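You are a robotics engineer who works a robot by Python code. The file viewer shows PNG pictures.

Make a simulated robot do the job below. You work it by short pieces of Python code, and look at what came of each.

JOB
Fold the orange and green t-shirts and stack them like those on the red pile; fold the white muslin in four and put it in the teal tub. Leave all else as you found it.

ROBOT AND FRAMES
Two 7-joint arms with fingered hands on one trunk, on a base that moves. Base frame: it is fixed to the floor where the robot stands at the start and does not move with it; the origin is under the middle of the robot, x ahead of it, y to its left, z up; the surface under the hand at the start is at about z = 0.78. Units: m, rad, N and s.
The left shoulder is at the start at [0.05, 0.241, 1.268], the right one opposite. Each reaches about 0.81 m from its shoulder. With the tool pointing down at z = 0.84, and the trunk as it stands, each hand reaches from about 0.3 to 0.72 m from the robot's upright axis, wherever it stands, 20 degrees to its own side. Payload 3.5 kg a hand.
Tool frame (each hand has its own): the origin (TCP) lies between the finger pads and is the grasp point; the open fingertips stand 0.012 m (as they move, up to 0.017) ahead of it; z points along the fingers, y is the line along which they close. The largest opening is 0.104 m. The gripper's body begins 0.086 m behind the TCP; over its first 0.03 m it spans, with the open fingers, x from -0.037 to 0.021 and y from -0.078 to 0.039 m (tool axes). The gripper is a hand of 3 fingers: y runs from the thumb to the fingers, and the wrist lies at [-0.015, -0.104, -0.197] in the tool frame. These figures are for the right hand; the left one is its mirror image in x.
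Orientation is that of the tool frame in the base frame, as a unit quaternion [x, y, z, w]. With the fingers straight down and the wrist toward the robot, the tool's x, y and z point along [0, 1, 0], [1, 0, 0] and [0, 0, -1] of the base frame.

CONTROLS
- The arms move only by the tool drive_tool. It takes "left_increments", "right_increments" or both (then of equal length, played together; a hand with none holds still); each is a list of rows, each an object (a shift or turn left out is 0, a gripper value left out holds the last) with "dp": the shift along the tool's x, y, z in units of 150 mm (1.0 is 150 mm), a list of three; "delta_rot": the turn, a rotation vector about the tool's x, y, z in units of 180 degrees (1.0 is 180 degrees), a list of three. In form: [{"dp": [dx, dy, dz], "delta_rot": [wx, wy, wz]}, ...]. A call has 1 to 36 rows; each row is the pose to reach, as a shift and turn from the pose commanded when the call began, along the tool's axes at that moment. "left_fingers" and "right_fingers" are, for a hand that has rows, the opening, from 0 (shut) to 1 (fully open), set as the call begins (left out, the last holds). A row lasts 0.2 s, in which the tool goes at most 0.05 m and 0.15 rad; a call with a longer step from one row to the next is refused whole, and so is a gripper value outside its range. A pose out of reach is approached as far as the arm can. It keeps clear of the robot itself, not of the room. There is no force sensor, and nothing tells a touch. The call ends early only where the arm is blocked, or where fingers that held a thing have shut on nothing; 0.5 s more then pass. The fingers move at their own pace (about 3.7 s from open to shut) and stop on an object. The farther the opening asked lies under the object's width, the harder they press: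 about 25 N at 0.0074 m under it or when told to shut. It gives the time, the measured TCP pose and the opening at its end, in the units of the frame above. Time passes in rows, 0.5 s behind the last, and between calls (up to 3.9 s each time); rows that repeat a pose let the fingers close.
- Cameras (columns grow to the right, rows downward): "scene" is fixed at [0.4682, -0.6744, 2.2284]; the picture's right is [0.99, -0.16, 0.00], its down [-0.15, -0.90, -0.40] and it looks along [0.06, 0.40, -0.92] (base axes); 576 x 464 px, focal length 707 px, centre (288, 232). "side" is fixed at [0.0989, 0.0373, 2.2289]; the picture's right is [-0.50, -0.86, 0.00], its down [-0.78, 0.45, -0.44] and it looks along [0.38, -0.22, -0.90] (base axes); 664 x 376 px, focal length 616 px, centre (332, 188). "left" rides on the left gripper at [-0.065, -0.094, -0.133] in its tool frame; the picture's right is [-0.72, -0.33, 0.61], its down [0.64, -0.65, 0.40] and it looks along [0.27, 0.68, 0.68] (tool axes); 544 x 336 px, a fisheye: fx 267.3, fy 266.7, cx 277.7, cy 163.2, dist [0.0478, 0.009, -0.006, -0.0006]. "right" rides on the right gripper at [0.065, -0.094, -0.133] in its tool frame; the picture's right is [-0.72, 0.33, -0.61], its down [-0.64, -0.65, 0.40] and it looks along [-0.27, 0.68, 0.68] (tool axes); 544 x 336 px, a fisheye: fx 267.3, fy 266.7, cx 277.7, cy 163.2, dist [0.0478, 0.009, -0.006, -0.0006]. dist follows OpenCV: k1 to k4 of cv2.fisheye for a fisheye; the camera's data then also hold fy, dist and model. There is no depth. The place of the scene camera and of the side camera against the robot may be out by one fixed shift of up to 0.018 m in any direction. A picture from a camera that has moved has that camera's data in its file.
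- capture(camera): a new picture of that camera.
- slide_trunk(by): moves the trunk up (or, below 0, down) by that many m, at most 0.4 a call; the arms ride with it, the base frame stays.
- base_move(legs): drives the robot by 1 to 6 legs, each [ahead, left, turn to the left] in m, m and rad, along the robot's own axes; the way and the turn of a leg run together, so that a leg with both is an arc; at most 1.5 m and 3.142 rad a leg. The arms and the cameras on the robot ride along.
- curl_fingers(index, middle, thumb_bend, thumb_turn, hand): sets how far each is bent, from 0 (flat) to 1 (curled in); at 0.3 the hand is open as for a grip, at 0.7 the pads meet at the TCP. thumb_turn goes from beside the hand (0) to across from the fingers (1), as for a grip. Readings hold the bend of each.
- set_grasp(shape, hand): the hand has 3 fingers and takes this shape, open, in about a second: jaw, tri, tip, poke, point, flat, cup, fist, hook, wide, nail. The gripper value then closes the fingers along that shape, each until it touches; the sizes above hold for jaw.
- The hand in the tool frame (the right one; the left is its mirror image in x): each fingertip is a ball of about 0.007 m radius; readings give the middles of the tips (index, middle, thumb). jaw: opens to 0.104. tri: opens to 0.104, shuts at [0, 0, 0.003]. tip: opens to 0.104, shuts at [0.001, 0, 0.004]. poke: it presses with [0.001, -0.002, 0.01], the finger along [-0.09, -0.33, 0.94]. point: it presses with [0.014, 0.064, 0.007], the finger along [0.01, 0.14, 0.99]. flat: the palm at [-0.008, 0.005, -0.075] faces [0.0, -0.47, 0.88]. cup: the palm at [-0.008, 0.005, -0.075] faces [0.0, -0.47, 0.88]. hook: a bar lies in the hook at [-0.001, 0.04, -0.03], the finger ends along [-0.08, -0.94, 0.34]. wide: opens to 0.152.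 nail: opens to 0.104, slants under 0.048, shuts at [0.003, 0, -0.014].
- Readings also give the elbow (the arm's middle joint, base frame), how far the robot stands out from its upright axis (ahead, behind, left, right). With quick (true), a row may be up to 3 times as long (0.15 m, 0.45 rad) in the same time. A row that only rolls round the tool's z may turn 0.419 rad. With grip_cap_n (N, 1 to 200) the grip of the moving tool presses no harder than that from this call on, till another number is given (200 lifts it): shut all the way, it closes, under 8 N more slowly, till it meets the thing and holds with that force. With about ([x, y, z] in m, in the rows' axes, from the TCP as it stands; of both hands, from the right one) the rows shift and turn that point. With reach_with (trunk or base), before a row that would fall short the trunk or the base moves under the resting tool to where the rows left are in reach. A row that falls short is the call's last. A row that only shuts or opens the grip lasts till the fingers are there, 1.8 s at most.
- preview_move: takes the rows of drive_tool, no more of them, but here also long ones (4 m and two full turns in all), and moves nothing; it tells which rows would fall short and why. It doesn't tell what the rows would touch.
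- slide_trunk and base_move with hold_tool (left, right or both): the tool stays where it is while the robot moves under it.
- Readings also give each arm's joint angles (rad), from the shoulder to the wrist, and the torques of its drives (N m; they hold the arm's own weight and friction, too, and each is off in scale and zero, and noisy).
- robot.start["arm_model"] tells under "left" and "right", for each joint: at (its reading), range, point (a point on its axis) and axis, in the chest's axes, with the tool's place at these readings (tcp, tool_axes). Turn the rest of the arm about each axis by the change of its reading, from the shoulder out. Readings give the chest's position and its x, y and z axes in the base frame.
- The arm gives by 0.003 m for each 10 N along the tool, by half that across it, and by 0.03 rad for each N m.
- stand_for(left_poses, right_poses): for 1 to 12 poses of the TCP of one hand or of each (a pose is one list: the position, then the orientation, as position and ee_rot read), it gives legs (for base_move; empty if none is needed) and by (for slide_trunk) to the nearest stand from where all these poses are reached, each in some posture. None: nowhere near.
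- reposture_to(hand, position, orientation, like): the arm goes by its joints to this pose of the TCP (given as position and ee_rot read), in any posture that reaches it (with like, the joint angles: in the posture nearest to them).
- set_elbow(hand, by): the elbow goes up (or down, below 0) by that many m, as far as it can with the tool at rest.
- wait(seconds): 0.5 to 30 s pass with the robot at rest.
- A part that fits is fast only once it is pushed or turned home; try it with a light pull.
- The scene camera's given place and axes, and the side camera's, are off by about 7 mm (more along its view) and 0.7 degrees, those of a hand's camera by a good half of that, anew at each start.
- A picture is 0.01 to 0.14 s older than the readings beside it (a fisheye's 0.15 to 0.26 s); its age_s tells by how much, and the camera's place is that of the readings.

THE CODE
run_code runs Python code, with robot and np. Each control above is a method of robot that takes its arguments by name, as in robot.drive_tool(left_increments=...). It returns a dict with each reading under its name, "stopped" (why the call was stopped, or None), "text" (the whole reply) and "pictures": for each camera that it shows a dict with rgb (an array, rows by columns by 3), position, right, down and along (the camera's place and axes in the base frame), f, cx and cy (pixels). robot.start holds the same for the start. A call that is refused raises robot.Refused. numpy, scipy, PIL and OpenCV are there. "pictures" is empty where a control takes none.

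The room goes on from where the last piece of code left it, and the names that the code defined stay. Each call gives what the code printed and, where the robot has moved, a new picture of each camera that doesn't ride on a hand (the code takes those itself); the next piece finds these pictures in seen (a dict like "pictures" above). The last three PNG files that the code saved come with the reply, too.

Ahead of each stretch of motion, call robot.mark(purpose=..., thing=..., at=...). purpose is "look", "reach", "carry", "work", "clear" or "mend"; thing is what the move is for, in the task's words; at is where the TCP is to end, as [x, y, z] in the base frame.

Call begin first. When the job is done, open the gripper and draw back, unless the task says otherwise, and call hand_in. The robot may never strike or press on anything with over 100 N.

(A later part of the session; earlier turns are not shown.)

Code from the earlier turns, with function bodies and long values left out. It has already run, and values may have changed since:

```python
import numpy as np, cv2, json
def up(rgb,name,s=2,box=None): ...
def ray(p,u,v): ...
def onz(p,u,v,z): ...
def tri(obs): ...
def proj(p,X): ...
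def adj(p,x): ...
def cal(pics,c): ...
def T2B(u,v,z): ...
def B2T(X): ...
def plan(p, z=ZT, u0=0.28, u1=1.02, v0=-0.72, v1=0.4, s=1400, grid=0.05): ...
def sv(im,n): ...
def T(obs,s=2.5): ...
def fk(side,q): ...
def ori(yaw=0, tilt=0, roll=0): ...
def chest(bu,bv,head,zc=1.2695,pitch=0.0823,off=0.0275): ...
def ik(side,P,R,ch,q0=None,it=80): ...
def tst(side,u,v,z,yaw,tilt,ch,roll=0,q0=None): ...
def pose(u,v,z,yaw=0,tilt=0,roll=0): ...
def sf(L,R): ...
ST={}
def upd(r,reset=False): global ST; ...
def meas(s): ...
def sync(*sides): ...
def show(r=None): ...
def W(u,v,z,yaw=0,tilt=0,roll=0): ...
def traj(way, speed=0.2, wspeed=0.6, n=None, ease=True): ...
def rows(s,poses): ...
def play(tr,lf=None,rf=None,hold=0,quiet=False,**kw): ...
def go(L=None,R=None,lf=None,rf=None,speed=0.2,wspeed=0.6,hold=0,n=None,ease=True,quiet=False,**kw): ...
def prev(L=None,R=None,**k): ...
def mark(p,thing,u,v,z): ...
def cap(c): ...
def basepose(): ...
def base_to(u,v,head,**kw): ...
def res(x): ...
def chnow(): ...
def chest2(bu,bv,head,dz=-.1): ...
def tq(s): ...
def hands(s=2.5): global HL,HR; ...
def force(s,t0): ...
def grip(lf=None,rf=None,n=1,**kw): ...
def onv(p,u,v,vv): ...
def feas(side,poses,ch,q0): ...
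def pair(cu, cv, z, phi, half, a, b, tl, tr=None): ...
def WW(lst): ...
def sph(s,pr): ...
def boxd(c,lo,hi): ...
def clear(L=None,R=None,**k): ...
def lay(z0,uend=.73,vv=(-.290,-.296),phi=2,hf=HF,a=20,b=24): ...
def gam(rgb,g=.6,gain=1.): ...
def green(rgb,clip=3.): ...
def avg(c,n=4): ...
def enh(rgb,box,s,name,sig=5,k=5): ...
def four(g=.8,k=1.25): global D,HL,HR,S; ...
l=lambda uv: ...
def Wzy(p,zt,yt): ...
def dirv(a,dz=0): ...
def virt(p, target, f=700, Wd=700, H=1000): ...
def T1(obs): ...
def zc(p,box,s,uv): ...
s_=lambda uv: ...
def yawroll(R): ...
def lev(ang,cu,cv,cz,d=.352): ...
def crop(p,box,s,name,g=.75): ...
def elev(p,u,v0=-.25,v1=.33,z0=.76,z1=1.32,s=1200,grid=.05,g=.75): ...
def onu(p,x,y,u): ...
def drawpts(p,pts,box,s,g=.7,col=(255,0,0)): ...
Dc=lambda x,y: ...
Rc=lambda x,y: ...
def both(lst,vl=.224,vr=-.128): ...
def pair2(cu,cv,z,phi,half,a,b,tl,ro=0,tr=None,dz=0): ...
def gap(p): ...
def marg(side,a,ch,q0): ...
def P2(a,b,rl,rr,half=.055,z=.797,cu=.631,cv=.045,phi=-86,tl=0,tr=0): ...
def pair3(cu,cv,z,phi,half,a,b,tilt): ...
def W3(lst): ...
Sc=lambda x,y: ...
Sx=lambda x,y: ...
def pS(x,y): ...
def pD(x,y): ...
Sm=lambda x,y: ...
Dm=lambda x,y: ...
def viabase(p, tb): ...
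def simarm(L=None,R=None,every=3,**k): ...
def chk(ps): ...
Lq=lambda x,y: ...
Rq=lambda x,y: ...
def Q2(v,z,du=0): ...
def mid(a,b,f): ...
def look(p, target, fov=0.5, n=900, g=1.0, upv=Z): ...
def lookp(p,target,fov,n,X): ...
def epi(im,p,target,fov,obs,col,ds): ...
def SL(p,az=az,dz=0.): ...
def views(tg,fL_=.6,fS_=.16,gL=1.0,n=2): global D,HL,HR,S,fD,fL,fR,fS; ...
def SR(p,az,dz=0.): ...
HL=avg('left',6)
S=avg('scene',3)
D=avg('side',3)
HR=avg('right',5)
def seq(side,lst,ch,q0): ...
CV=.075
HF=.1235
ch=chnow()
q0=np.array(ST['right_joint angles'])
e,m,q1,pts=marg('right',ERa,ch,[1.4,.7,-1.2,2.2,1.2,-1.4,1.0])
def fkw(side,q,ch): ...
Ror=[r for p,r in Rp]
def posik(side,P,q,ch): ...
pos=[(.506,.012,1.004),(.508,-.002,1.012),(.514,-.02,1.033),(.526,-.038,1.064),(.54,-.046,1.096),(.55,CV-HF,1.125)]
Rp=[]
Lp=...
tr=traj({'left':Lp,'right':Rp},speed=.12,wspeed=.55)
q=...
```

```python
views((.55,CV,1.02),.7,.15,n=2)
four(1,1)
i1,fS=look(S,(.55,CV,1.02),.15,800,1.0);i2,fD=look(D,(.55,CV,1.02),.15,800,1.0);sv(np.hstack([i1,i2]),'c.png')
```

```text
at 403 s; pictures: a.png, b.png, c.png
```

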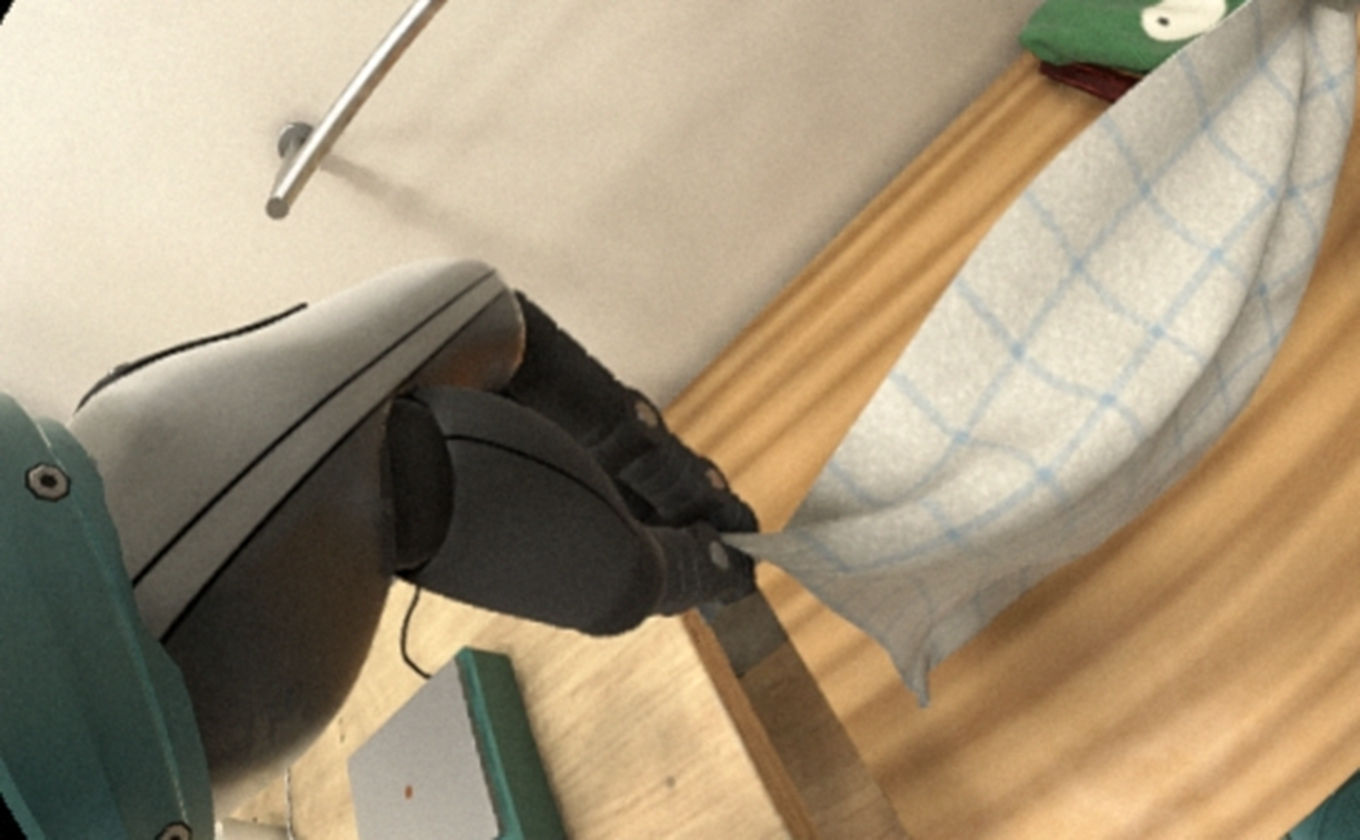

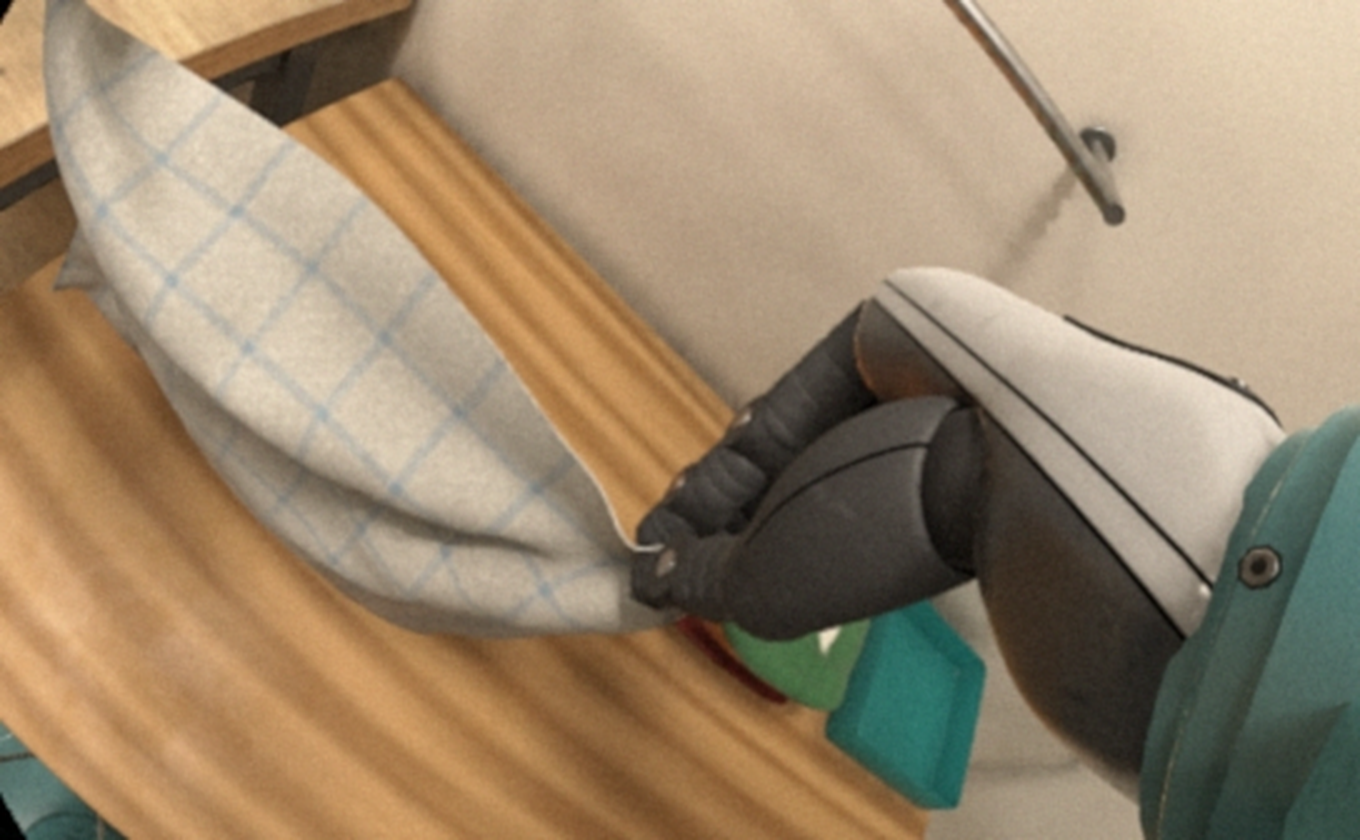

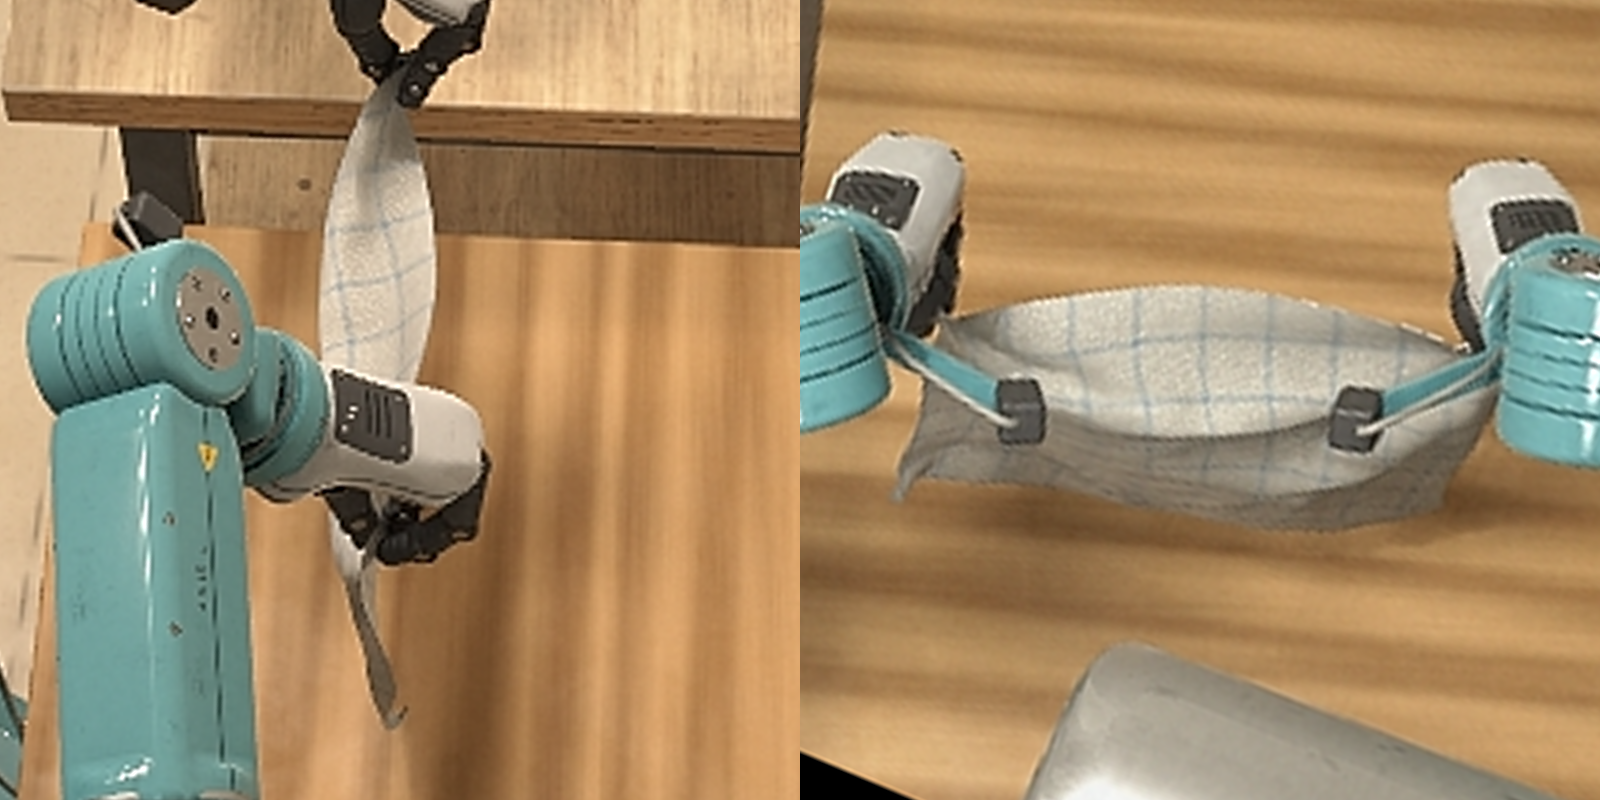

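```python
print('BL',T1([(HL,925/2.5-.5,707/2.5-.5),fD(97,497)]),T1([(HL,925/2.5-.5,707/2.5-.5),(HR,55/2.5-.5,289/2.5-.5)]))
print('BR',T1([fS(392,728),fD(643,510)]))
for xy in[(1160,392),(1100,412)]:pass
print('top mid',T([(HL,1020,188),(HR,440,272)]),T([(HL,955,283),(HR,365,200)]),T([(HL,1020,188),(HR,365,200)]))
HL=avg('left',8);crop(HL,(250,180,340,270),9,'a.png',.6)
HR=avg('right',8);crop(HR,(220,180,310,270),9,'b.png',.6)
```

```text
BL (array([0.5263, 0.2306, 0.9129]), array([0.0002, 0.0002])) (array([0.5278, 0.2333, 0.9018]), array([0.0006, 0.0006]))
BR (array([ 0.5497, -0.0528,  0.8831]), array([0.0026, 0.0026]))
top mid (array([0.593 , 0.0559, 1.0829]), array([0.0022, 0.0022])) (array([0.5927, 0.0948, 1.0761]), array([0.0006, 0.0006])) (array([0.5609, 0.0747, 1.1238]), array([0.0019, 0.0019]))
at 403 s; pictures: a.png, b.png
```

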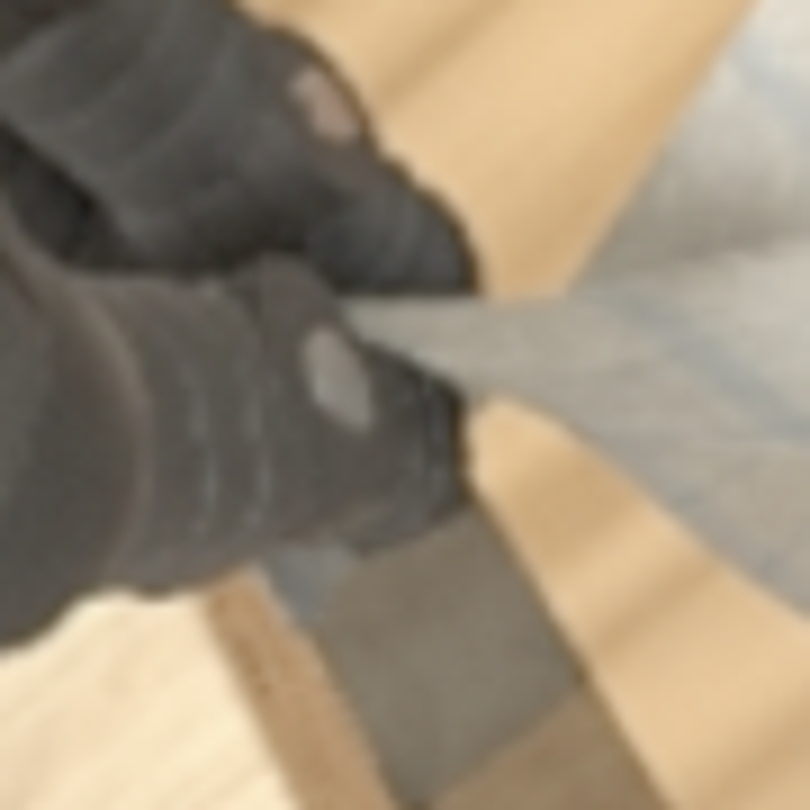

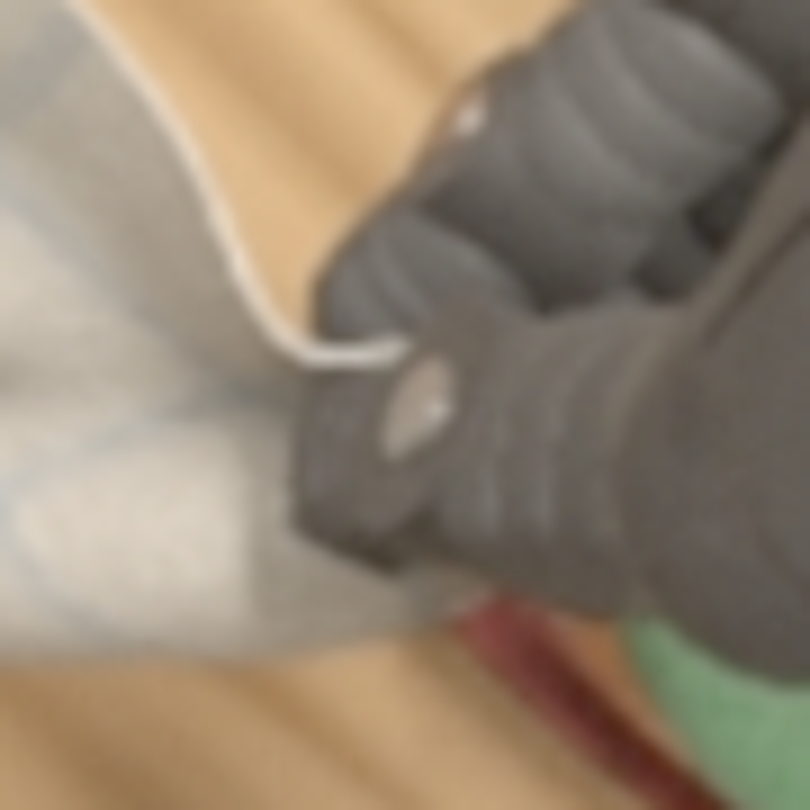

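```python
D=avg('side',8);S=avg('scene',8)
a,fL=look(HL,(.54,.09,.98),.6,1100,1.0);sv(a,'a.png')
b,fR=look(HR,(.54,.06,.98),.6,1100,1.0);sv(b,'b.png')
i1,fS=look(S,(.55,-.02,.95),.09,900,1.0);i2,fD=look(D,(.55,CV,1.0),.125,900,1.0);sv(np.hstack([i1,i2]),'c.png')
```

```text
at 403 s; pictures: a.png, b.png, c.png
```

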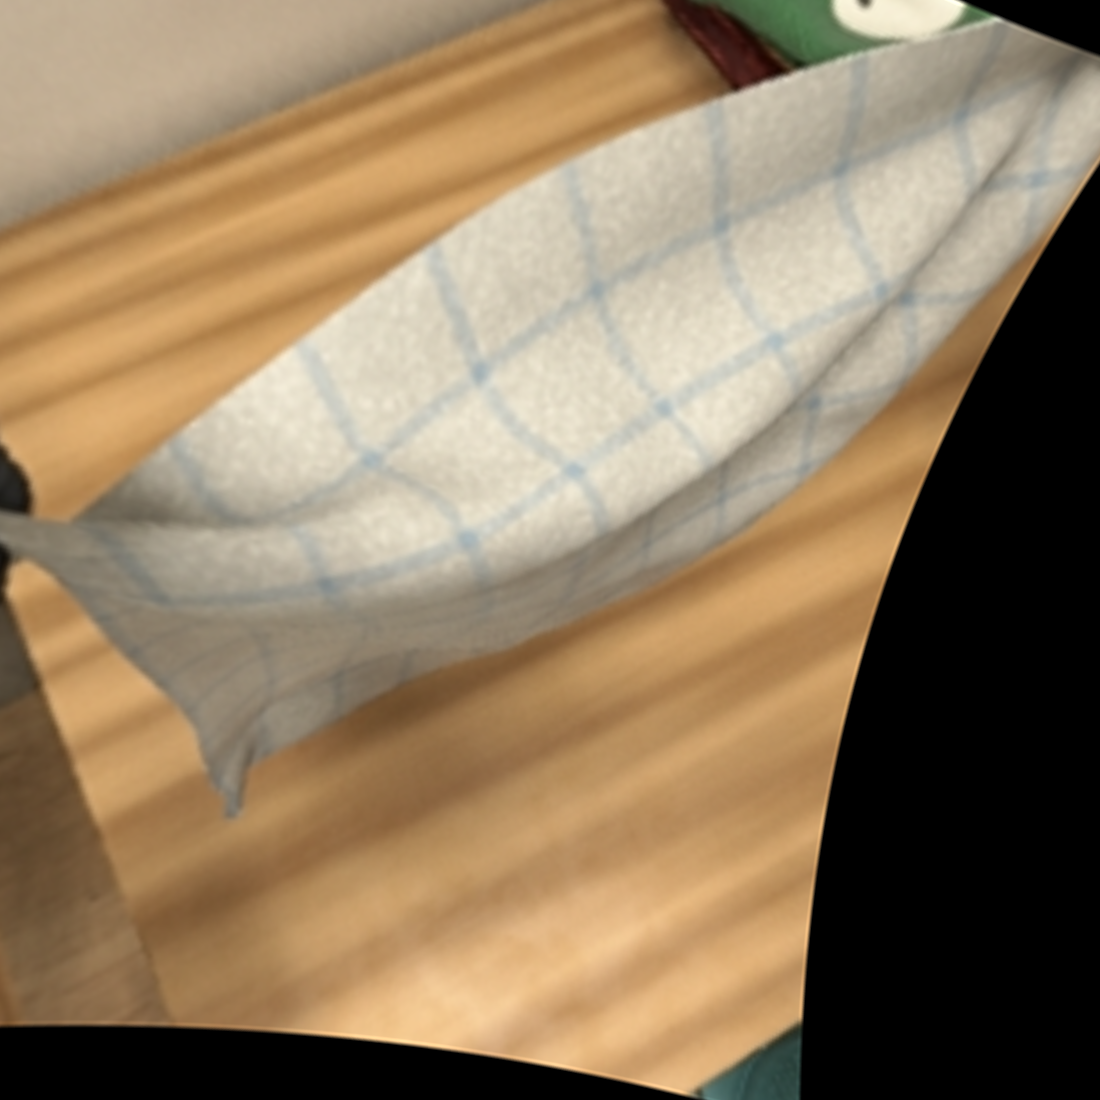

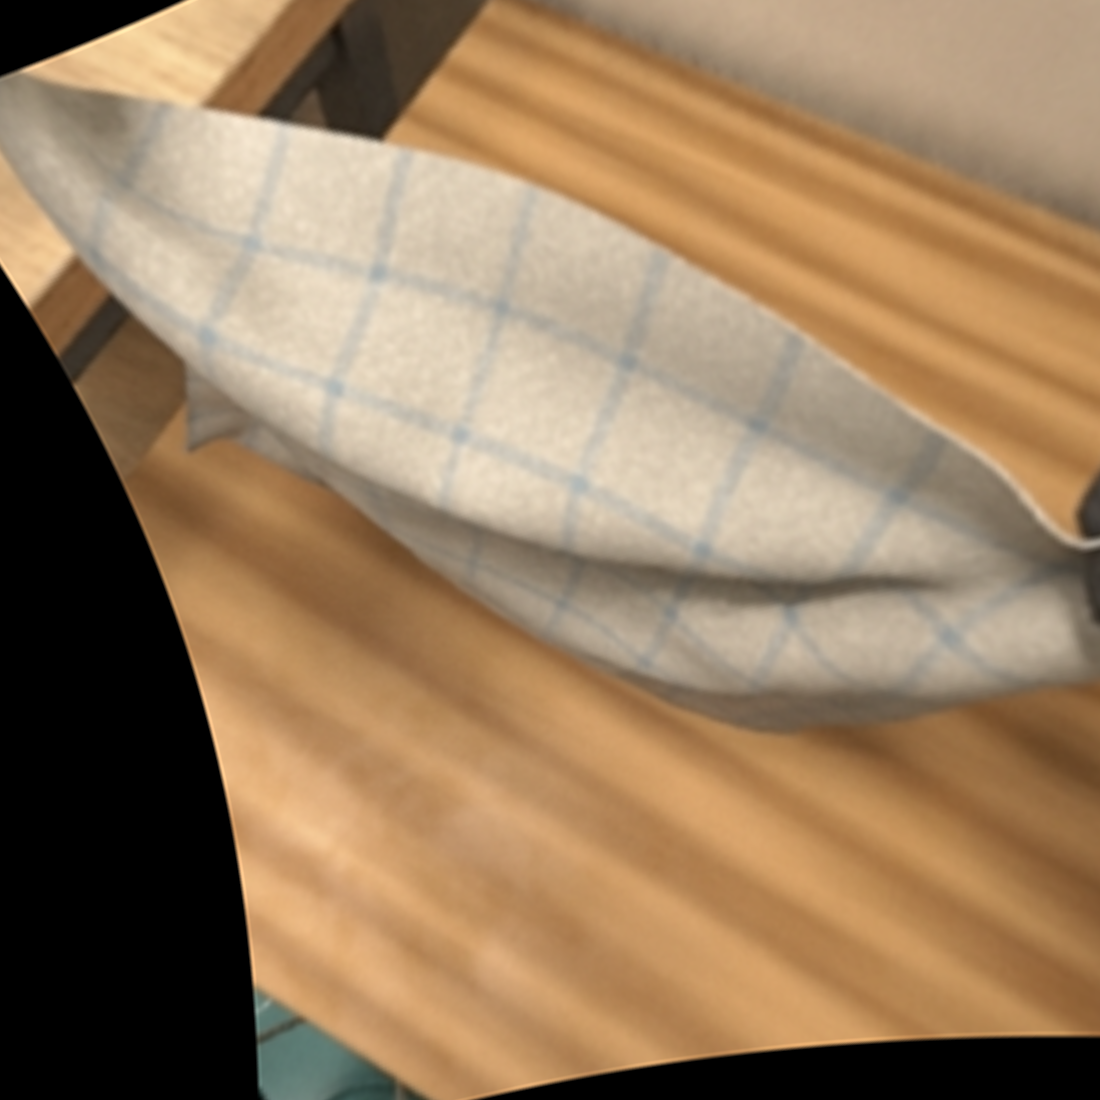

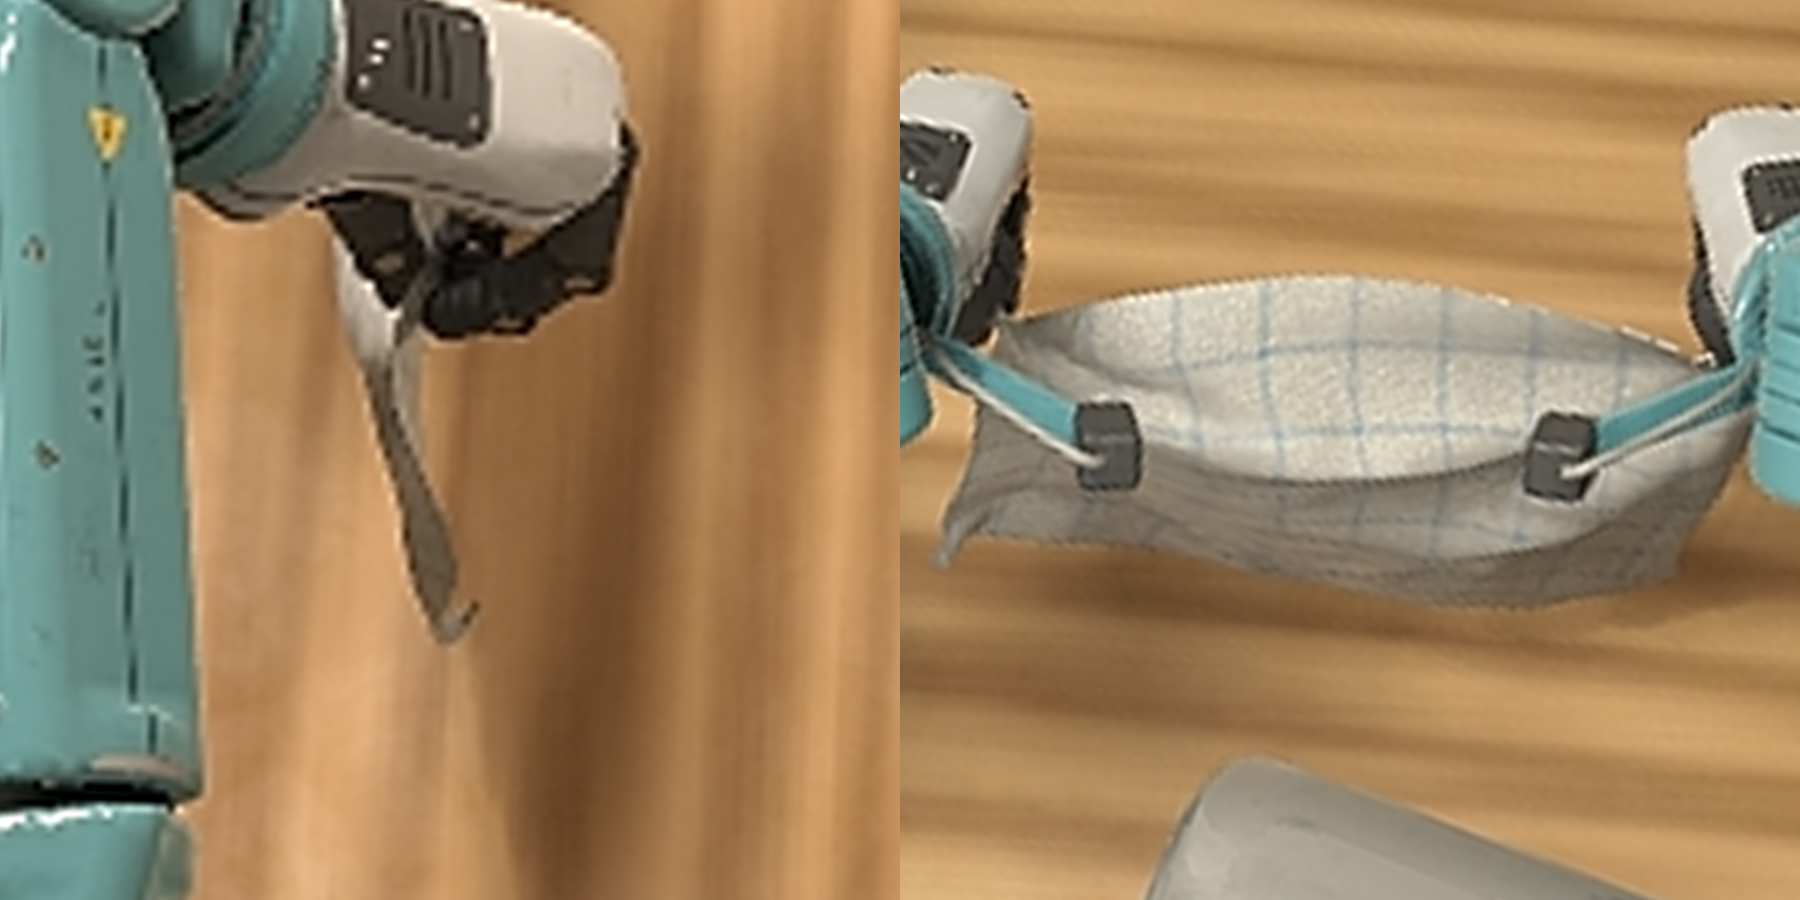

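```python
r0=[T1([fL(*a),fR(*b)]) for a,b in zip([(175,438),(300,343),(435,244),(570,162),(712,100),(858,55),(997,20)],[(160,104),(283,124),(405,148),(530,183),(660,250),(795,332),(935,428)])]
r1=[T1([fL(*a),fR(*b)]) for a,b in zip([(370,460),(481,371),(598,292),(720,225),(841,172)],[(253,245),(379,273),(503,308),(628,361),(759,427)])]
r2=[T1([fL(*a),fR(*b)]) for a,b in zip([(468,540),(574,470),(664,408),(776,341),(884,292)],[(207,335),(334,387),(459,436),(581,484),(702,551)])]
for r in(r0,r1,r2):
    X=np.array([x for x,e in r]);print(X.round(3).tolist(),[float(e[0]) for x,e in r],np.linalg.norm(np.diff(X,axis=0),axis=1).round(4))
```

```text
[[0.549, 0.161, 1.112], [0.556, 0.133, 1.113], [0.559, 0.103, 1.12], [0.559, 0.075, 1.126], [0.556, 0.046, 1.128], [0.551, 0.017, 1.13], [0.545, -0.011, 1.13]] [0.0015, 0.0009, 0.0009, 0.0006, 0.001, 0.0008, 0.0006] [0.0284 0.031  0.0291 0.0292 0.0291 0.0285]
[[0.535, 0.132, 1.099], [0.543, 0.104, 1.098], [0.547, 0.075, 1.101], [0.547, 0.045, 1.103], [0.546, 0.016, 1.104]] [0.0013, 0.0011, 0.0007, 0.0007, 0.0005] [0.029  0.0294 0.0296 0.0296]
[[0.51, 0.123, 1.104], [0.515, 0.098, 1.097], [0.522, 0.072, 1.088], [0.524, 0.043, 1.09], [0.523, 0.014, 1.088]] [0.001, 0.0011, 0.0011, 0.0007, 0.0006] [0.0272 0.028  0.029  0.0288]
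at 403 s; pictures: none, as the robot has not moved
```

```python
HF=.129
def PZ(u,z,t,ro=15,tl=None,hf=None):
    hf=hf or HF
    return (u,CV+hf,z,-2,t if tl is None else tl,ro),(u,CV-hf,z,2,t,0)
plan1=[PZ(.515,1.078,-10),PZ(.53,1.048,-8),PZ(.585,1.018,0),PZ(.652,.962,12),PZ(.712,.90,20),PZ(.67,.897,24),PZ(.62,.85,28,tl=26),PZ(.565,.80,36,tl=28)]
for o in seq('left',[p[0] for p in plan1],ch,ST['left_joint angles']):print(' L',o)
for o in seq('right',[p[1] for p in plan1],ch,ST['right_joint angles']):print(' R',o)
Lp,Rp=WW(plan1);simarm(Lp,None,every=3);clear(Lp,Rp);prev(Lp,Rp)
for s,p in zip(('left','right'),plan1[-1]):
    c,r=sph(s,W(*p));print(s,(c[:,2]-r-.782).round(3))
```

```text
L OK  m0.16 q2 0.77 q4 2.35 e(0.42 0.45 1.28)
 L OK  m0.19 q2 0.77 q4 2.33 e(0.42 0.45 1.28)
 L OK  m0.31 q2 0.74 q4 2.21 e(0.43 0.44 1.26)
 L OK  m0.52 q2 0.69 q4 2.00 e(0.43 0.43 1.21)
 L OK  m0.76 q2 0.59 q4 1.66 e(0.42 0.40 1.15)
 L OK  m0.64 q2 0.65 q4 1.83 e(0.40 0.42 1.12)
 L OK  m0.60 q2 0.66 q4 1.85 e(0.36 0.42 1.08)
 L OK  m0.59 q2 0.64 q4 1.80 e(0.31 0.42 1.04)
 R OK  m0.27 q2 0.53 q4 2.24 e(0.46 -0.35 1.27)
 R OK  m0.29 q2 0.54 q4 2.22 e(0.46 -0.35 1.27)
 R OK  m0.40 q2 0.53 q4 2.11 e(0.46 -0.35 1.25)
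 R OK  m0.60 q2 0.50 q4 1.91 e(0.45 -0.34 1.20)
 R OK  m0.82 q2 0.42 q4 1.58 e(0.44 -0.32 1.14)
 R OK  m0.75 q2 0.47 q4 1.75 e(0.42 -0.33 1.11)
 R OK  m0.71 q2 0.48 q4 1.76 e(0.37 -0.33 1.06)
 R OK  m0.71 q2 0.44 q4 1.64 e(0.31 -0.33 1.01)
left 0.0001 [ 1.82  0.78 -1.65  2.36  1.18 -1.7   1.42] elb [0.42 0.45 1.31] wr [0.44 0.17 1.29]
left 0.0 [ 1.66  0.73 -1.81  2.19  0.74 -1.54  1.43] elb [0.43 0.44 1.26] wr [0.48 0.17 1.21]
left 0.0 [ 1.29  0.65 -1.71  1.86  0.22 -1.37  1.41] elb [0.42 0.42 1.18] wr [0.53 0.17 1.1 ]
left 0.0 [ 0.95  0.66 -1.54  1.86 -0.21 -1.38  1.45] elb [0.38 0.42 1.1 ] wr [0.48 0.17 1.03]
left 0.0 [ 0.53  0.64 -1.42  1.81 -0.63 -1.35  1.53] elb [0.3  0.42 1.04] wr [0.4  0.17 0.94]
left 0.0 [ 0.44  0.63 -1.36  1.79 -0.71 -1.32  1.53] elb [0.28 0.41 1.03] wr [0.38 0.17 0.92]
16 {'hands': (0.05, 3)}
16 rows: every row is in reach
left fingertips at the last pose, as now bent (base frame): [[0.597, 0.092, 0.798], [0.594, 0.11, 0.799], [0.59, 0.101, 0.795]]
right fingertips at the last pose, as now bent (base frame): [[0.55, -0.152, 0.799], [0.547, -0.166, 0.798], [0.54, -0.155, 0.792]]
left [0.029 0.062 0.007 0.028 0.071 0.069 0.079 0.084 0.091 0.054 0.087]
right [0.032 0.064 0.003 0.021 0.068 0.06  0.064 0.064 0.066 0.051 0.078]
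at 403 s; pictures: scene, side
```

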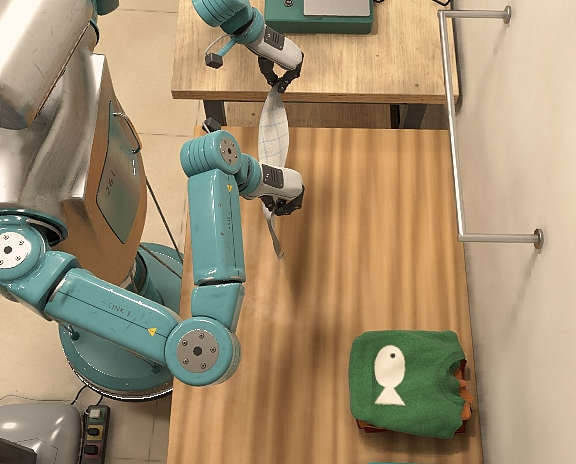

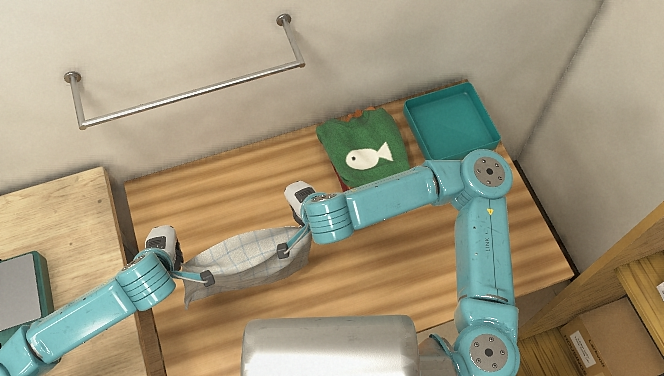

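```python
mark('work','white muslin',.515,CV,1.078)
go(*WW(plan1[:1]),speed=.07,wspeed=.3)
print(ST['left_fingertips'],ST['right_fingertips'])
```

```text
t 404.5 stopped None
  left T [0.5144 0.2027 1.0794] d [-0.6 -1.3  1.4] drot [-0.004 -0.001  0.001] open 0.0 elb [0.42 0.45 1.26] q [ 1.6   0.76 -1.44  2.36  1.11 -1.86  1.35]
  right T [ 0.5151 -0.0535  1.0787] d [0.1 0.5 0.7] drot [0.    0.003 0.   ] open 0.0 elb [ 0.46 -0.35  1.25] q [ 1.58  0.52 -1.42  2.24  1.12 -1.73  1.61]
[[-0.0061, 0.0035, 0.0041], [0.011, -0.0015, 0.004], [0.0007, -0.0061, 0.0047]] [[0.0042, 0.0022, 0.0044], [-0.011, 0.0011, 0.004], [-0.0005, -0.0094, 0.0035]]
at 405 s; pictures: scene, side
```

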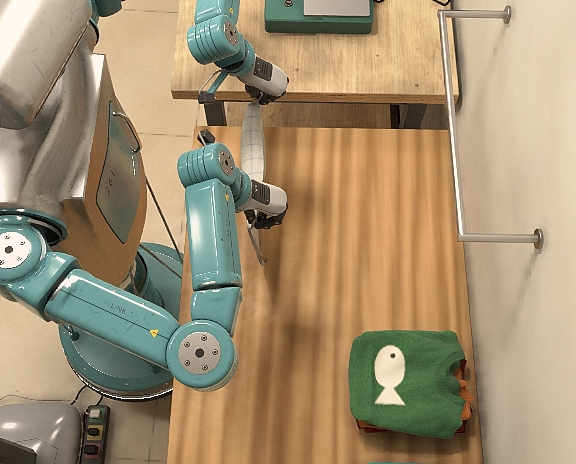

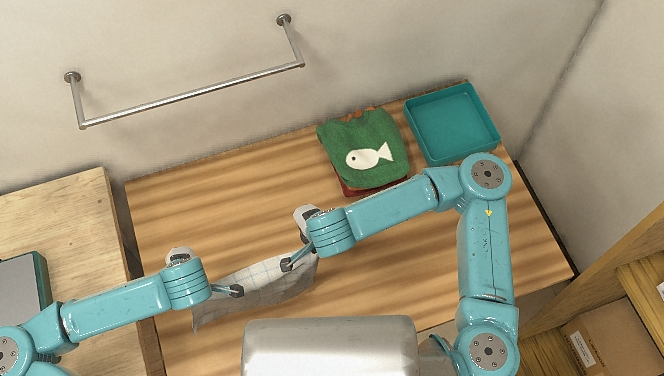

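```python
HL=avg('left',4);HR=avg('right',4);S=avg('scene',3);D=avg('side',3)
a,fL=look(HL,(.51,.09,.93),.6,800,1.0);b,fR=look(HR,(.51,.06,.93),.6,800,1.0);sv(np.hstack([a,b]),'a.png')
i1,fS=look(S,(.515,.04,.93),.14,800,1.0);i2,fD=look(D,(.515,CV,.95),.125,800,1.0);sv(np.hstack([i1,i2]),'c.png')
```

```text
at 405 s; pictures: a.png, c.png
```

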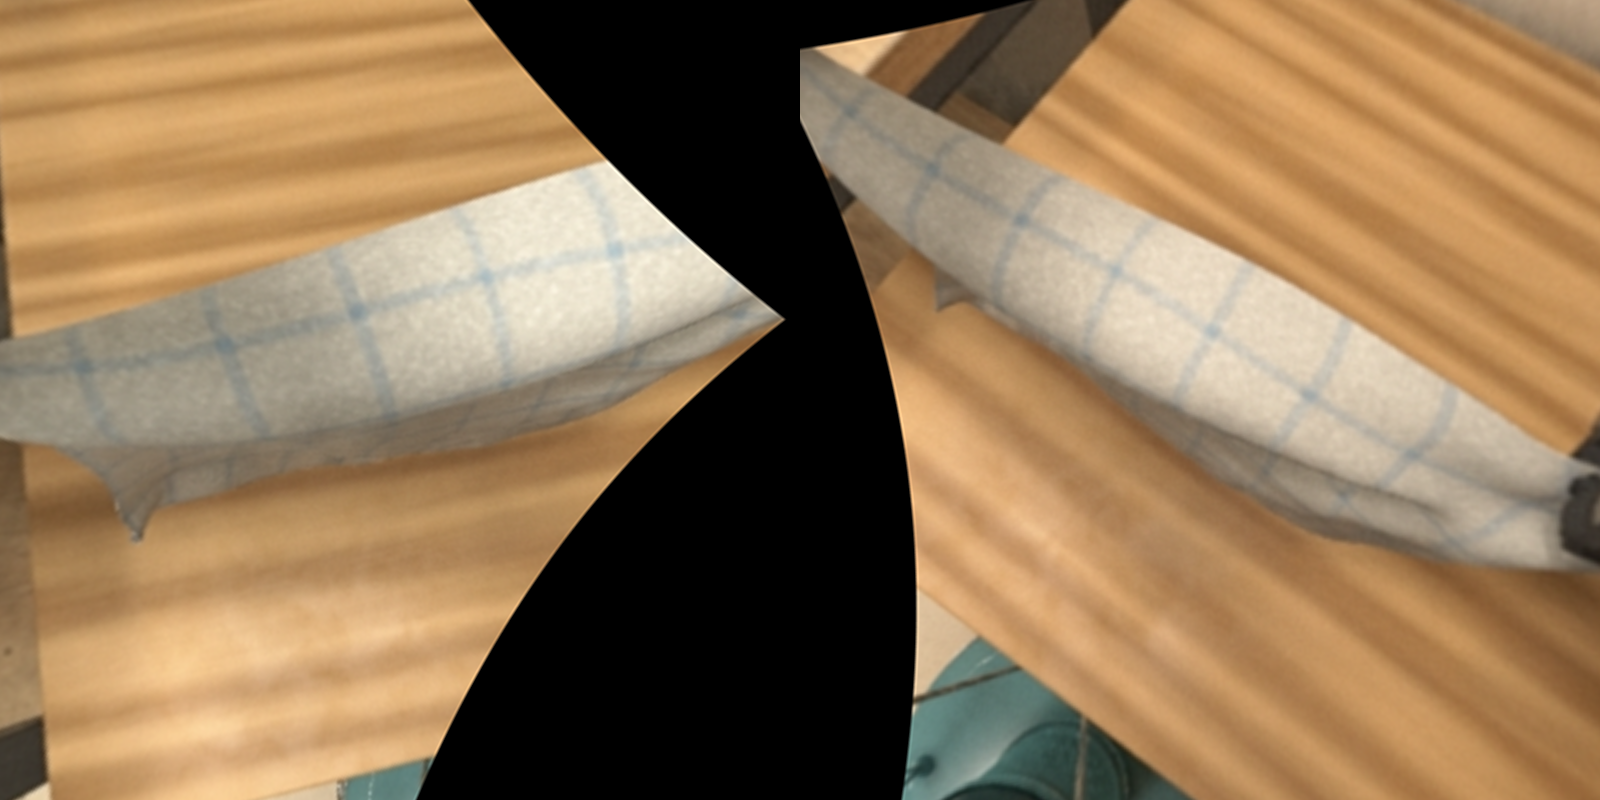

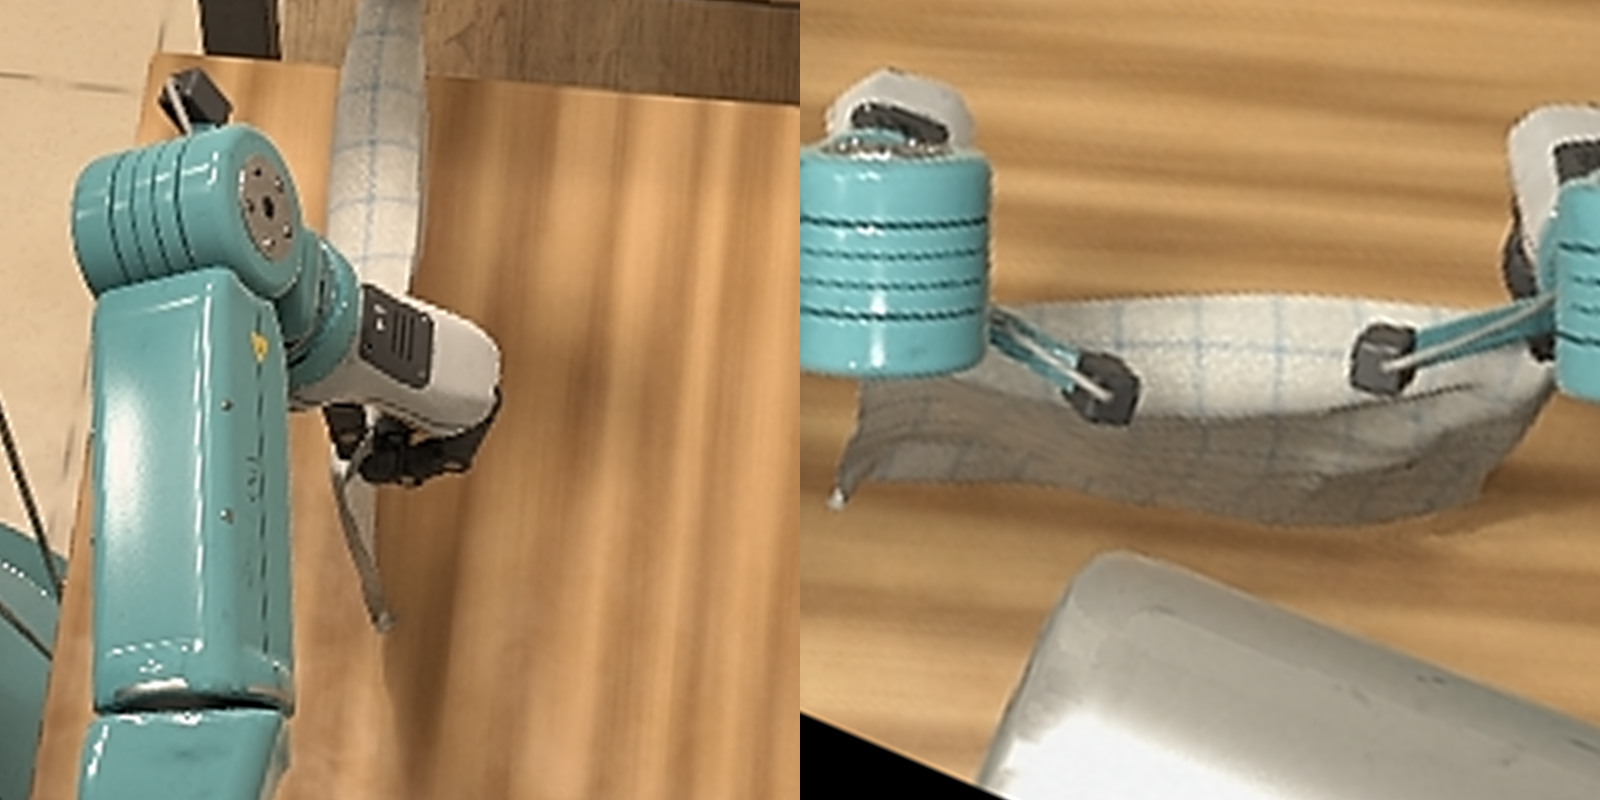

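```python
print('BL',T1([fL(137,541),fD(37,505)]),T1([fL(137,541),fR(139,311)]))
print('BR',T1([fS(383,632),fD(680,497)]))
r1=[T1([fL(*a),fR(*b)]) for a,b in zip([(83,367),(226,343),(357,312),(486,274),(615,249)],[(47,111),(133,166),(223,218),(318,272),(413,331)])]
print(r1)
```

```text
BL (array([0.4869, 0.2355, 0.8504]), array([0.0001, 0.0001])) (array([0.4843, 0.2321, 0.8591]), array([0.0013, 0.0013]))
BR (array([ 0.5149, -0.0512,  0.8396]), array([0.0012, 0.0012]))
[(array([0.4877, 0.1571, 1.0827]), array([0.0008, 0.0008])), (array([0.4887, 0.1304, 1.0786]), array([0.0004, 0.0004])), (array([0.4912, 0.1033, 1.0751]), array([0.0002, 0.0002])), (array([0.4939, 0.0742, 1.0734]), array([0.0007, 0.0007])), (array([0.4943, 0.0448, 1.0724]), array([0.0004, 0.0004]))]
at 405 s; pictures: none, as the robot has not moved
```

```python
P=[PZ(.517,1.036,-9),PZ(.537,1.018,-6),PZ(.583,1.001,1),PZ(.642,.955,11),PZ(.70,.90,20)]
mark('work','white muslin',.70,CV,.90)
go(*WW(P),speed=.09,wspeed=.4)
HL=avg('left',4);HR=avg('right',4);S=avg('scene',3);D=avg('side',3)
def plans(z=.785,box=(.45,.80,-.15,.30),s=1900,cams=None):
    ims=[plan(p,z,*box,s=s) for p in (cams or [D,S,HL,HR])]
    return np.vstack([np.hstack(ims[:2]),np.hstack(ims[2:])]) if len(ims)==4 else np.hstack(ims)
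sv(plans(),'a.png')
```

```text
t 408.7 stopped None
  left T [0.6995 0.2025 0.9012] d [-0.5 -1.5  1.2] drot [-0.002  0.     0.002] open 0.0 elb [0.43 0.41 1.16] q [ 1.25  0.6  -1.78  1.72  0.06 -1.28  1.54]
  right T [ 0.6988 -0.0537  0.9003] d [-1.2  0.3  0.3] drot [0.01  0.004 0.007] open 0.0 elb [ 0.44 -0.32  1.15] q [ 1.24  0.42 -1.76  1.64  0.1  -1.16  1.7 ]
at 409 s; pictures: scene, side, a.png
```

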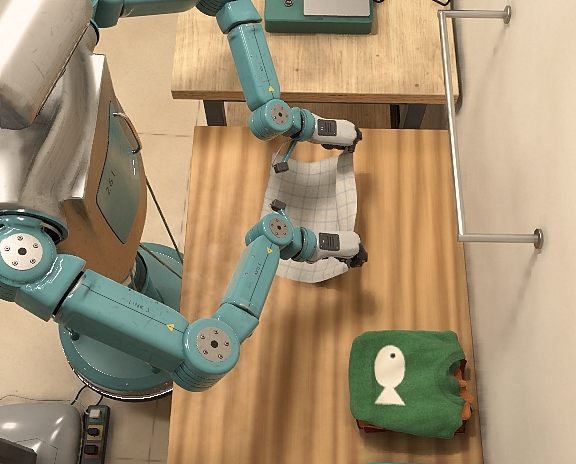

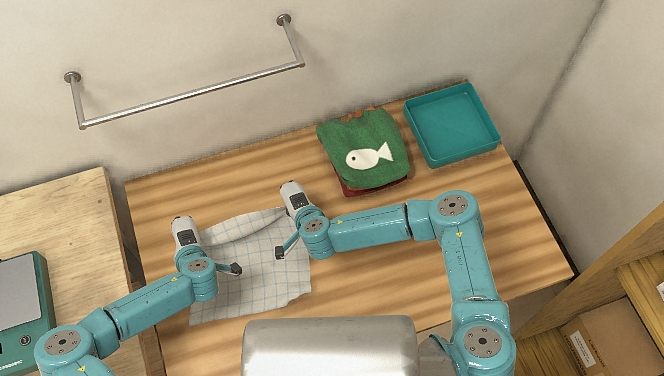

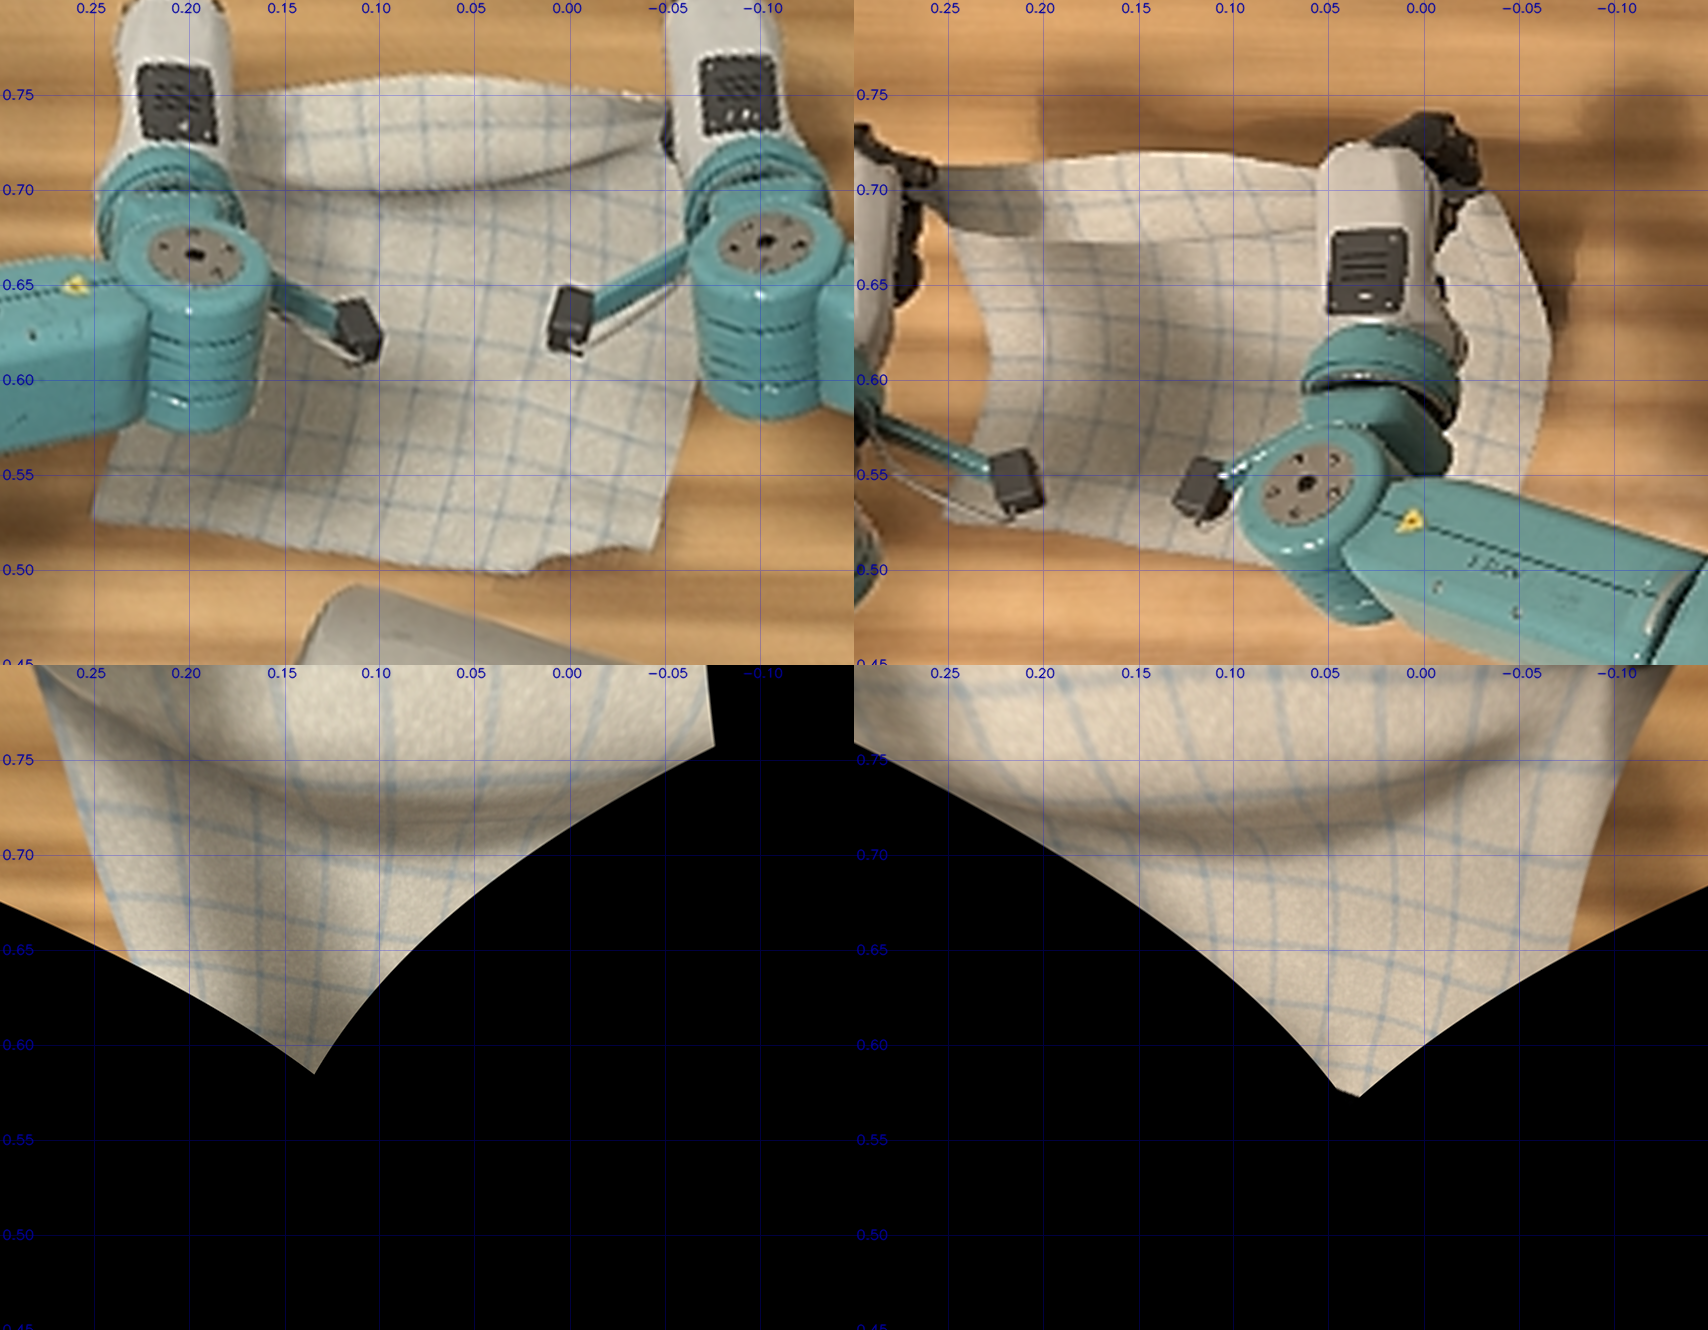

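```python
def PP(cu,cv,z,phi,t,ro=15,tl=None,hf=None):
    hf=hf or HF
    l,r=pair(cu,cv,z,phi,hf,2,2,t if tl is None else tl,t)
    return l+(ro,),r+(0,)
P=[PP(.757,.068,.897,-2,22)]
mark('work','white muslin',.757,.068,.897)
go(*WW(P),speed=.07,wspeed=.4)
HL=avg('left',4);HR=avg('right',4);S=avg('scene',3);D=avg('side',3)
sv(plans(cams=[D,S]),'a.png')
```

```text
t 410.3 stopped None
  left T [0.761  0.1948 0.899 ] d [-0.5 -2.1  2. ] drot [-0.002  0.001 -0.004] open 0.0 elb [0.44 0.38 1.16] q [ 1.27  0.49 -1.78  1.44  0.07 -1.09  1.52]
  right T [ 0.7512 -0.0602  0.8966] d [-1.3  0.7 -0.4] drot [ 0.009  0.007 -0.001] open 0.0 elb [ 0.45 -0.3   1.15] q [ 1.25  0.35 -1.75  1.4   0.1  -1.02  1.7 ]
at 410 s; pictures: scene, side, a.png
```

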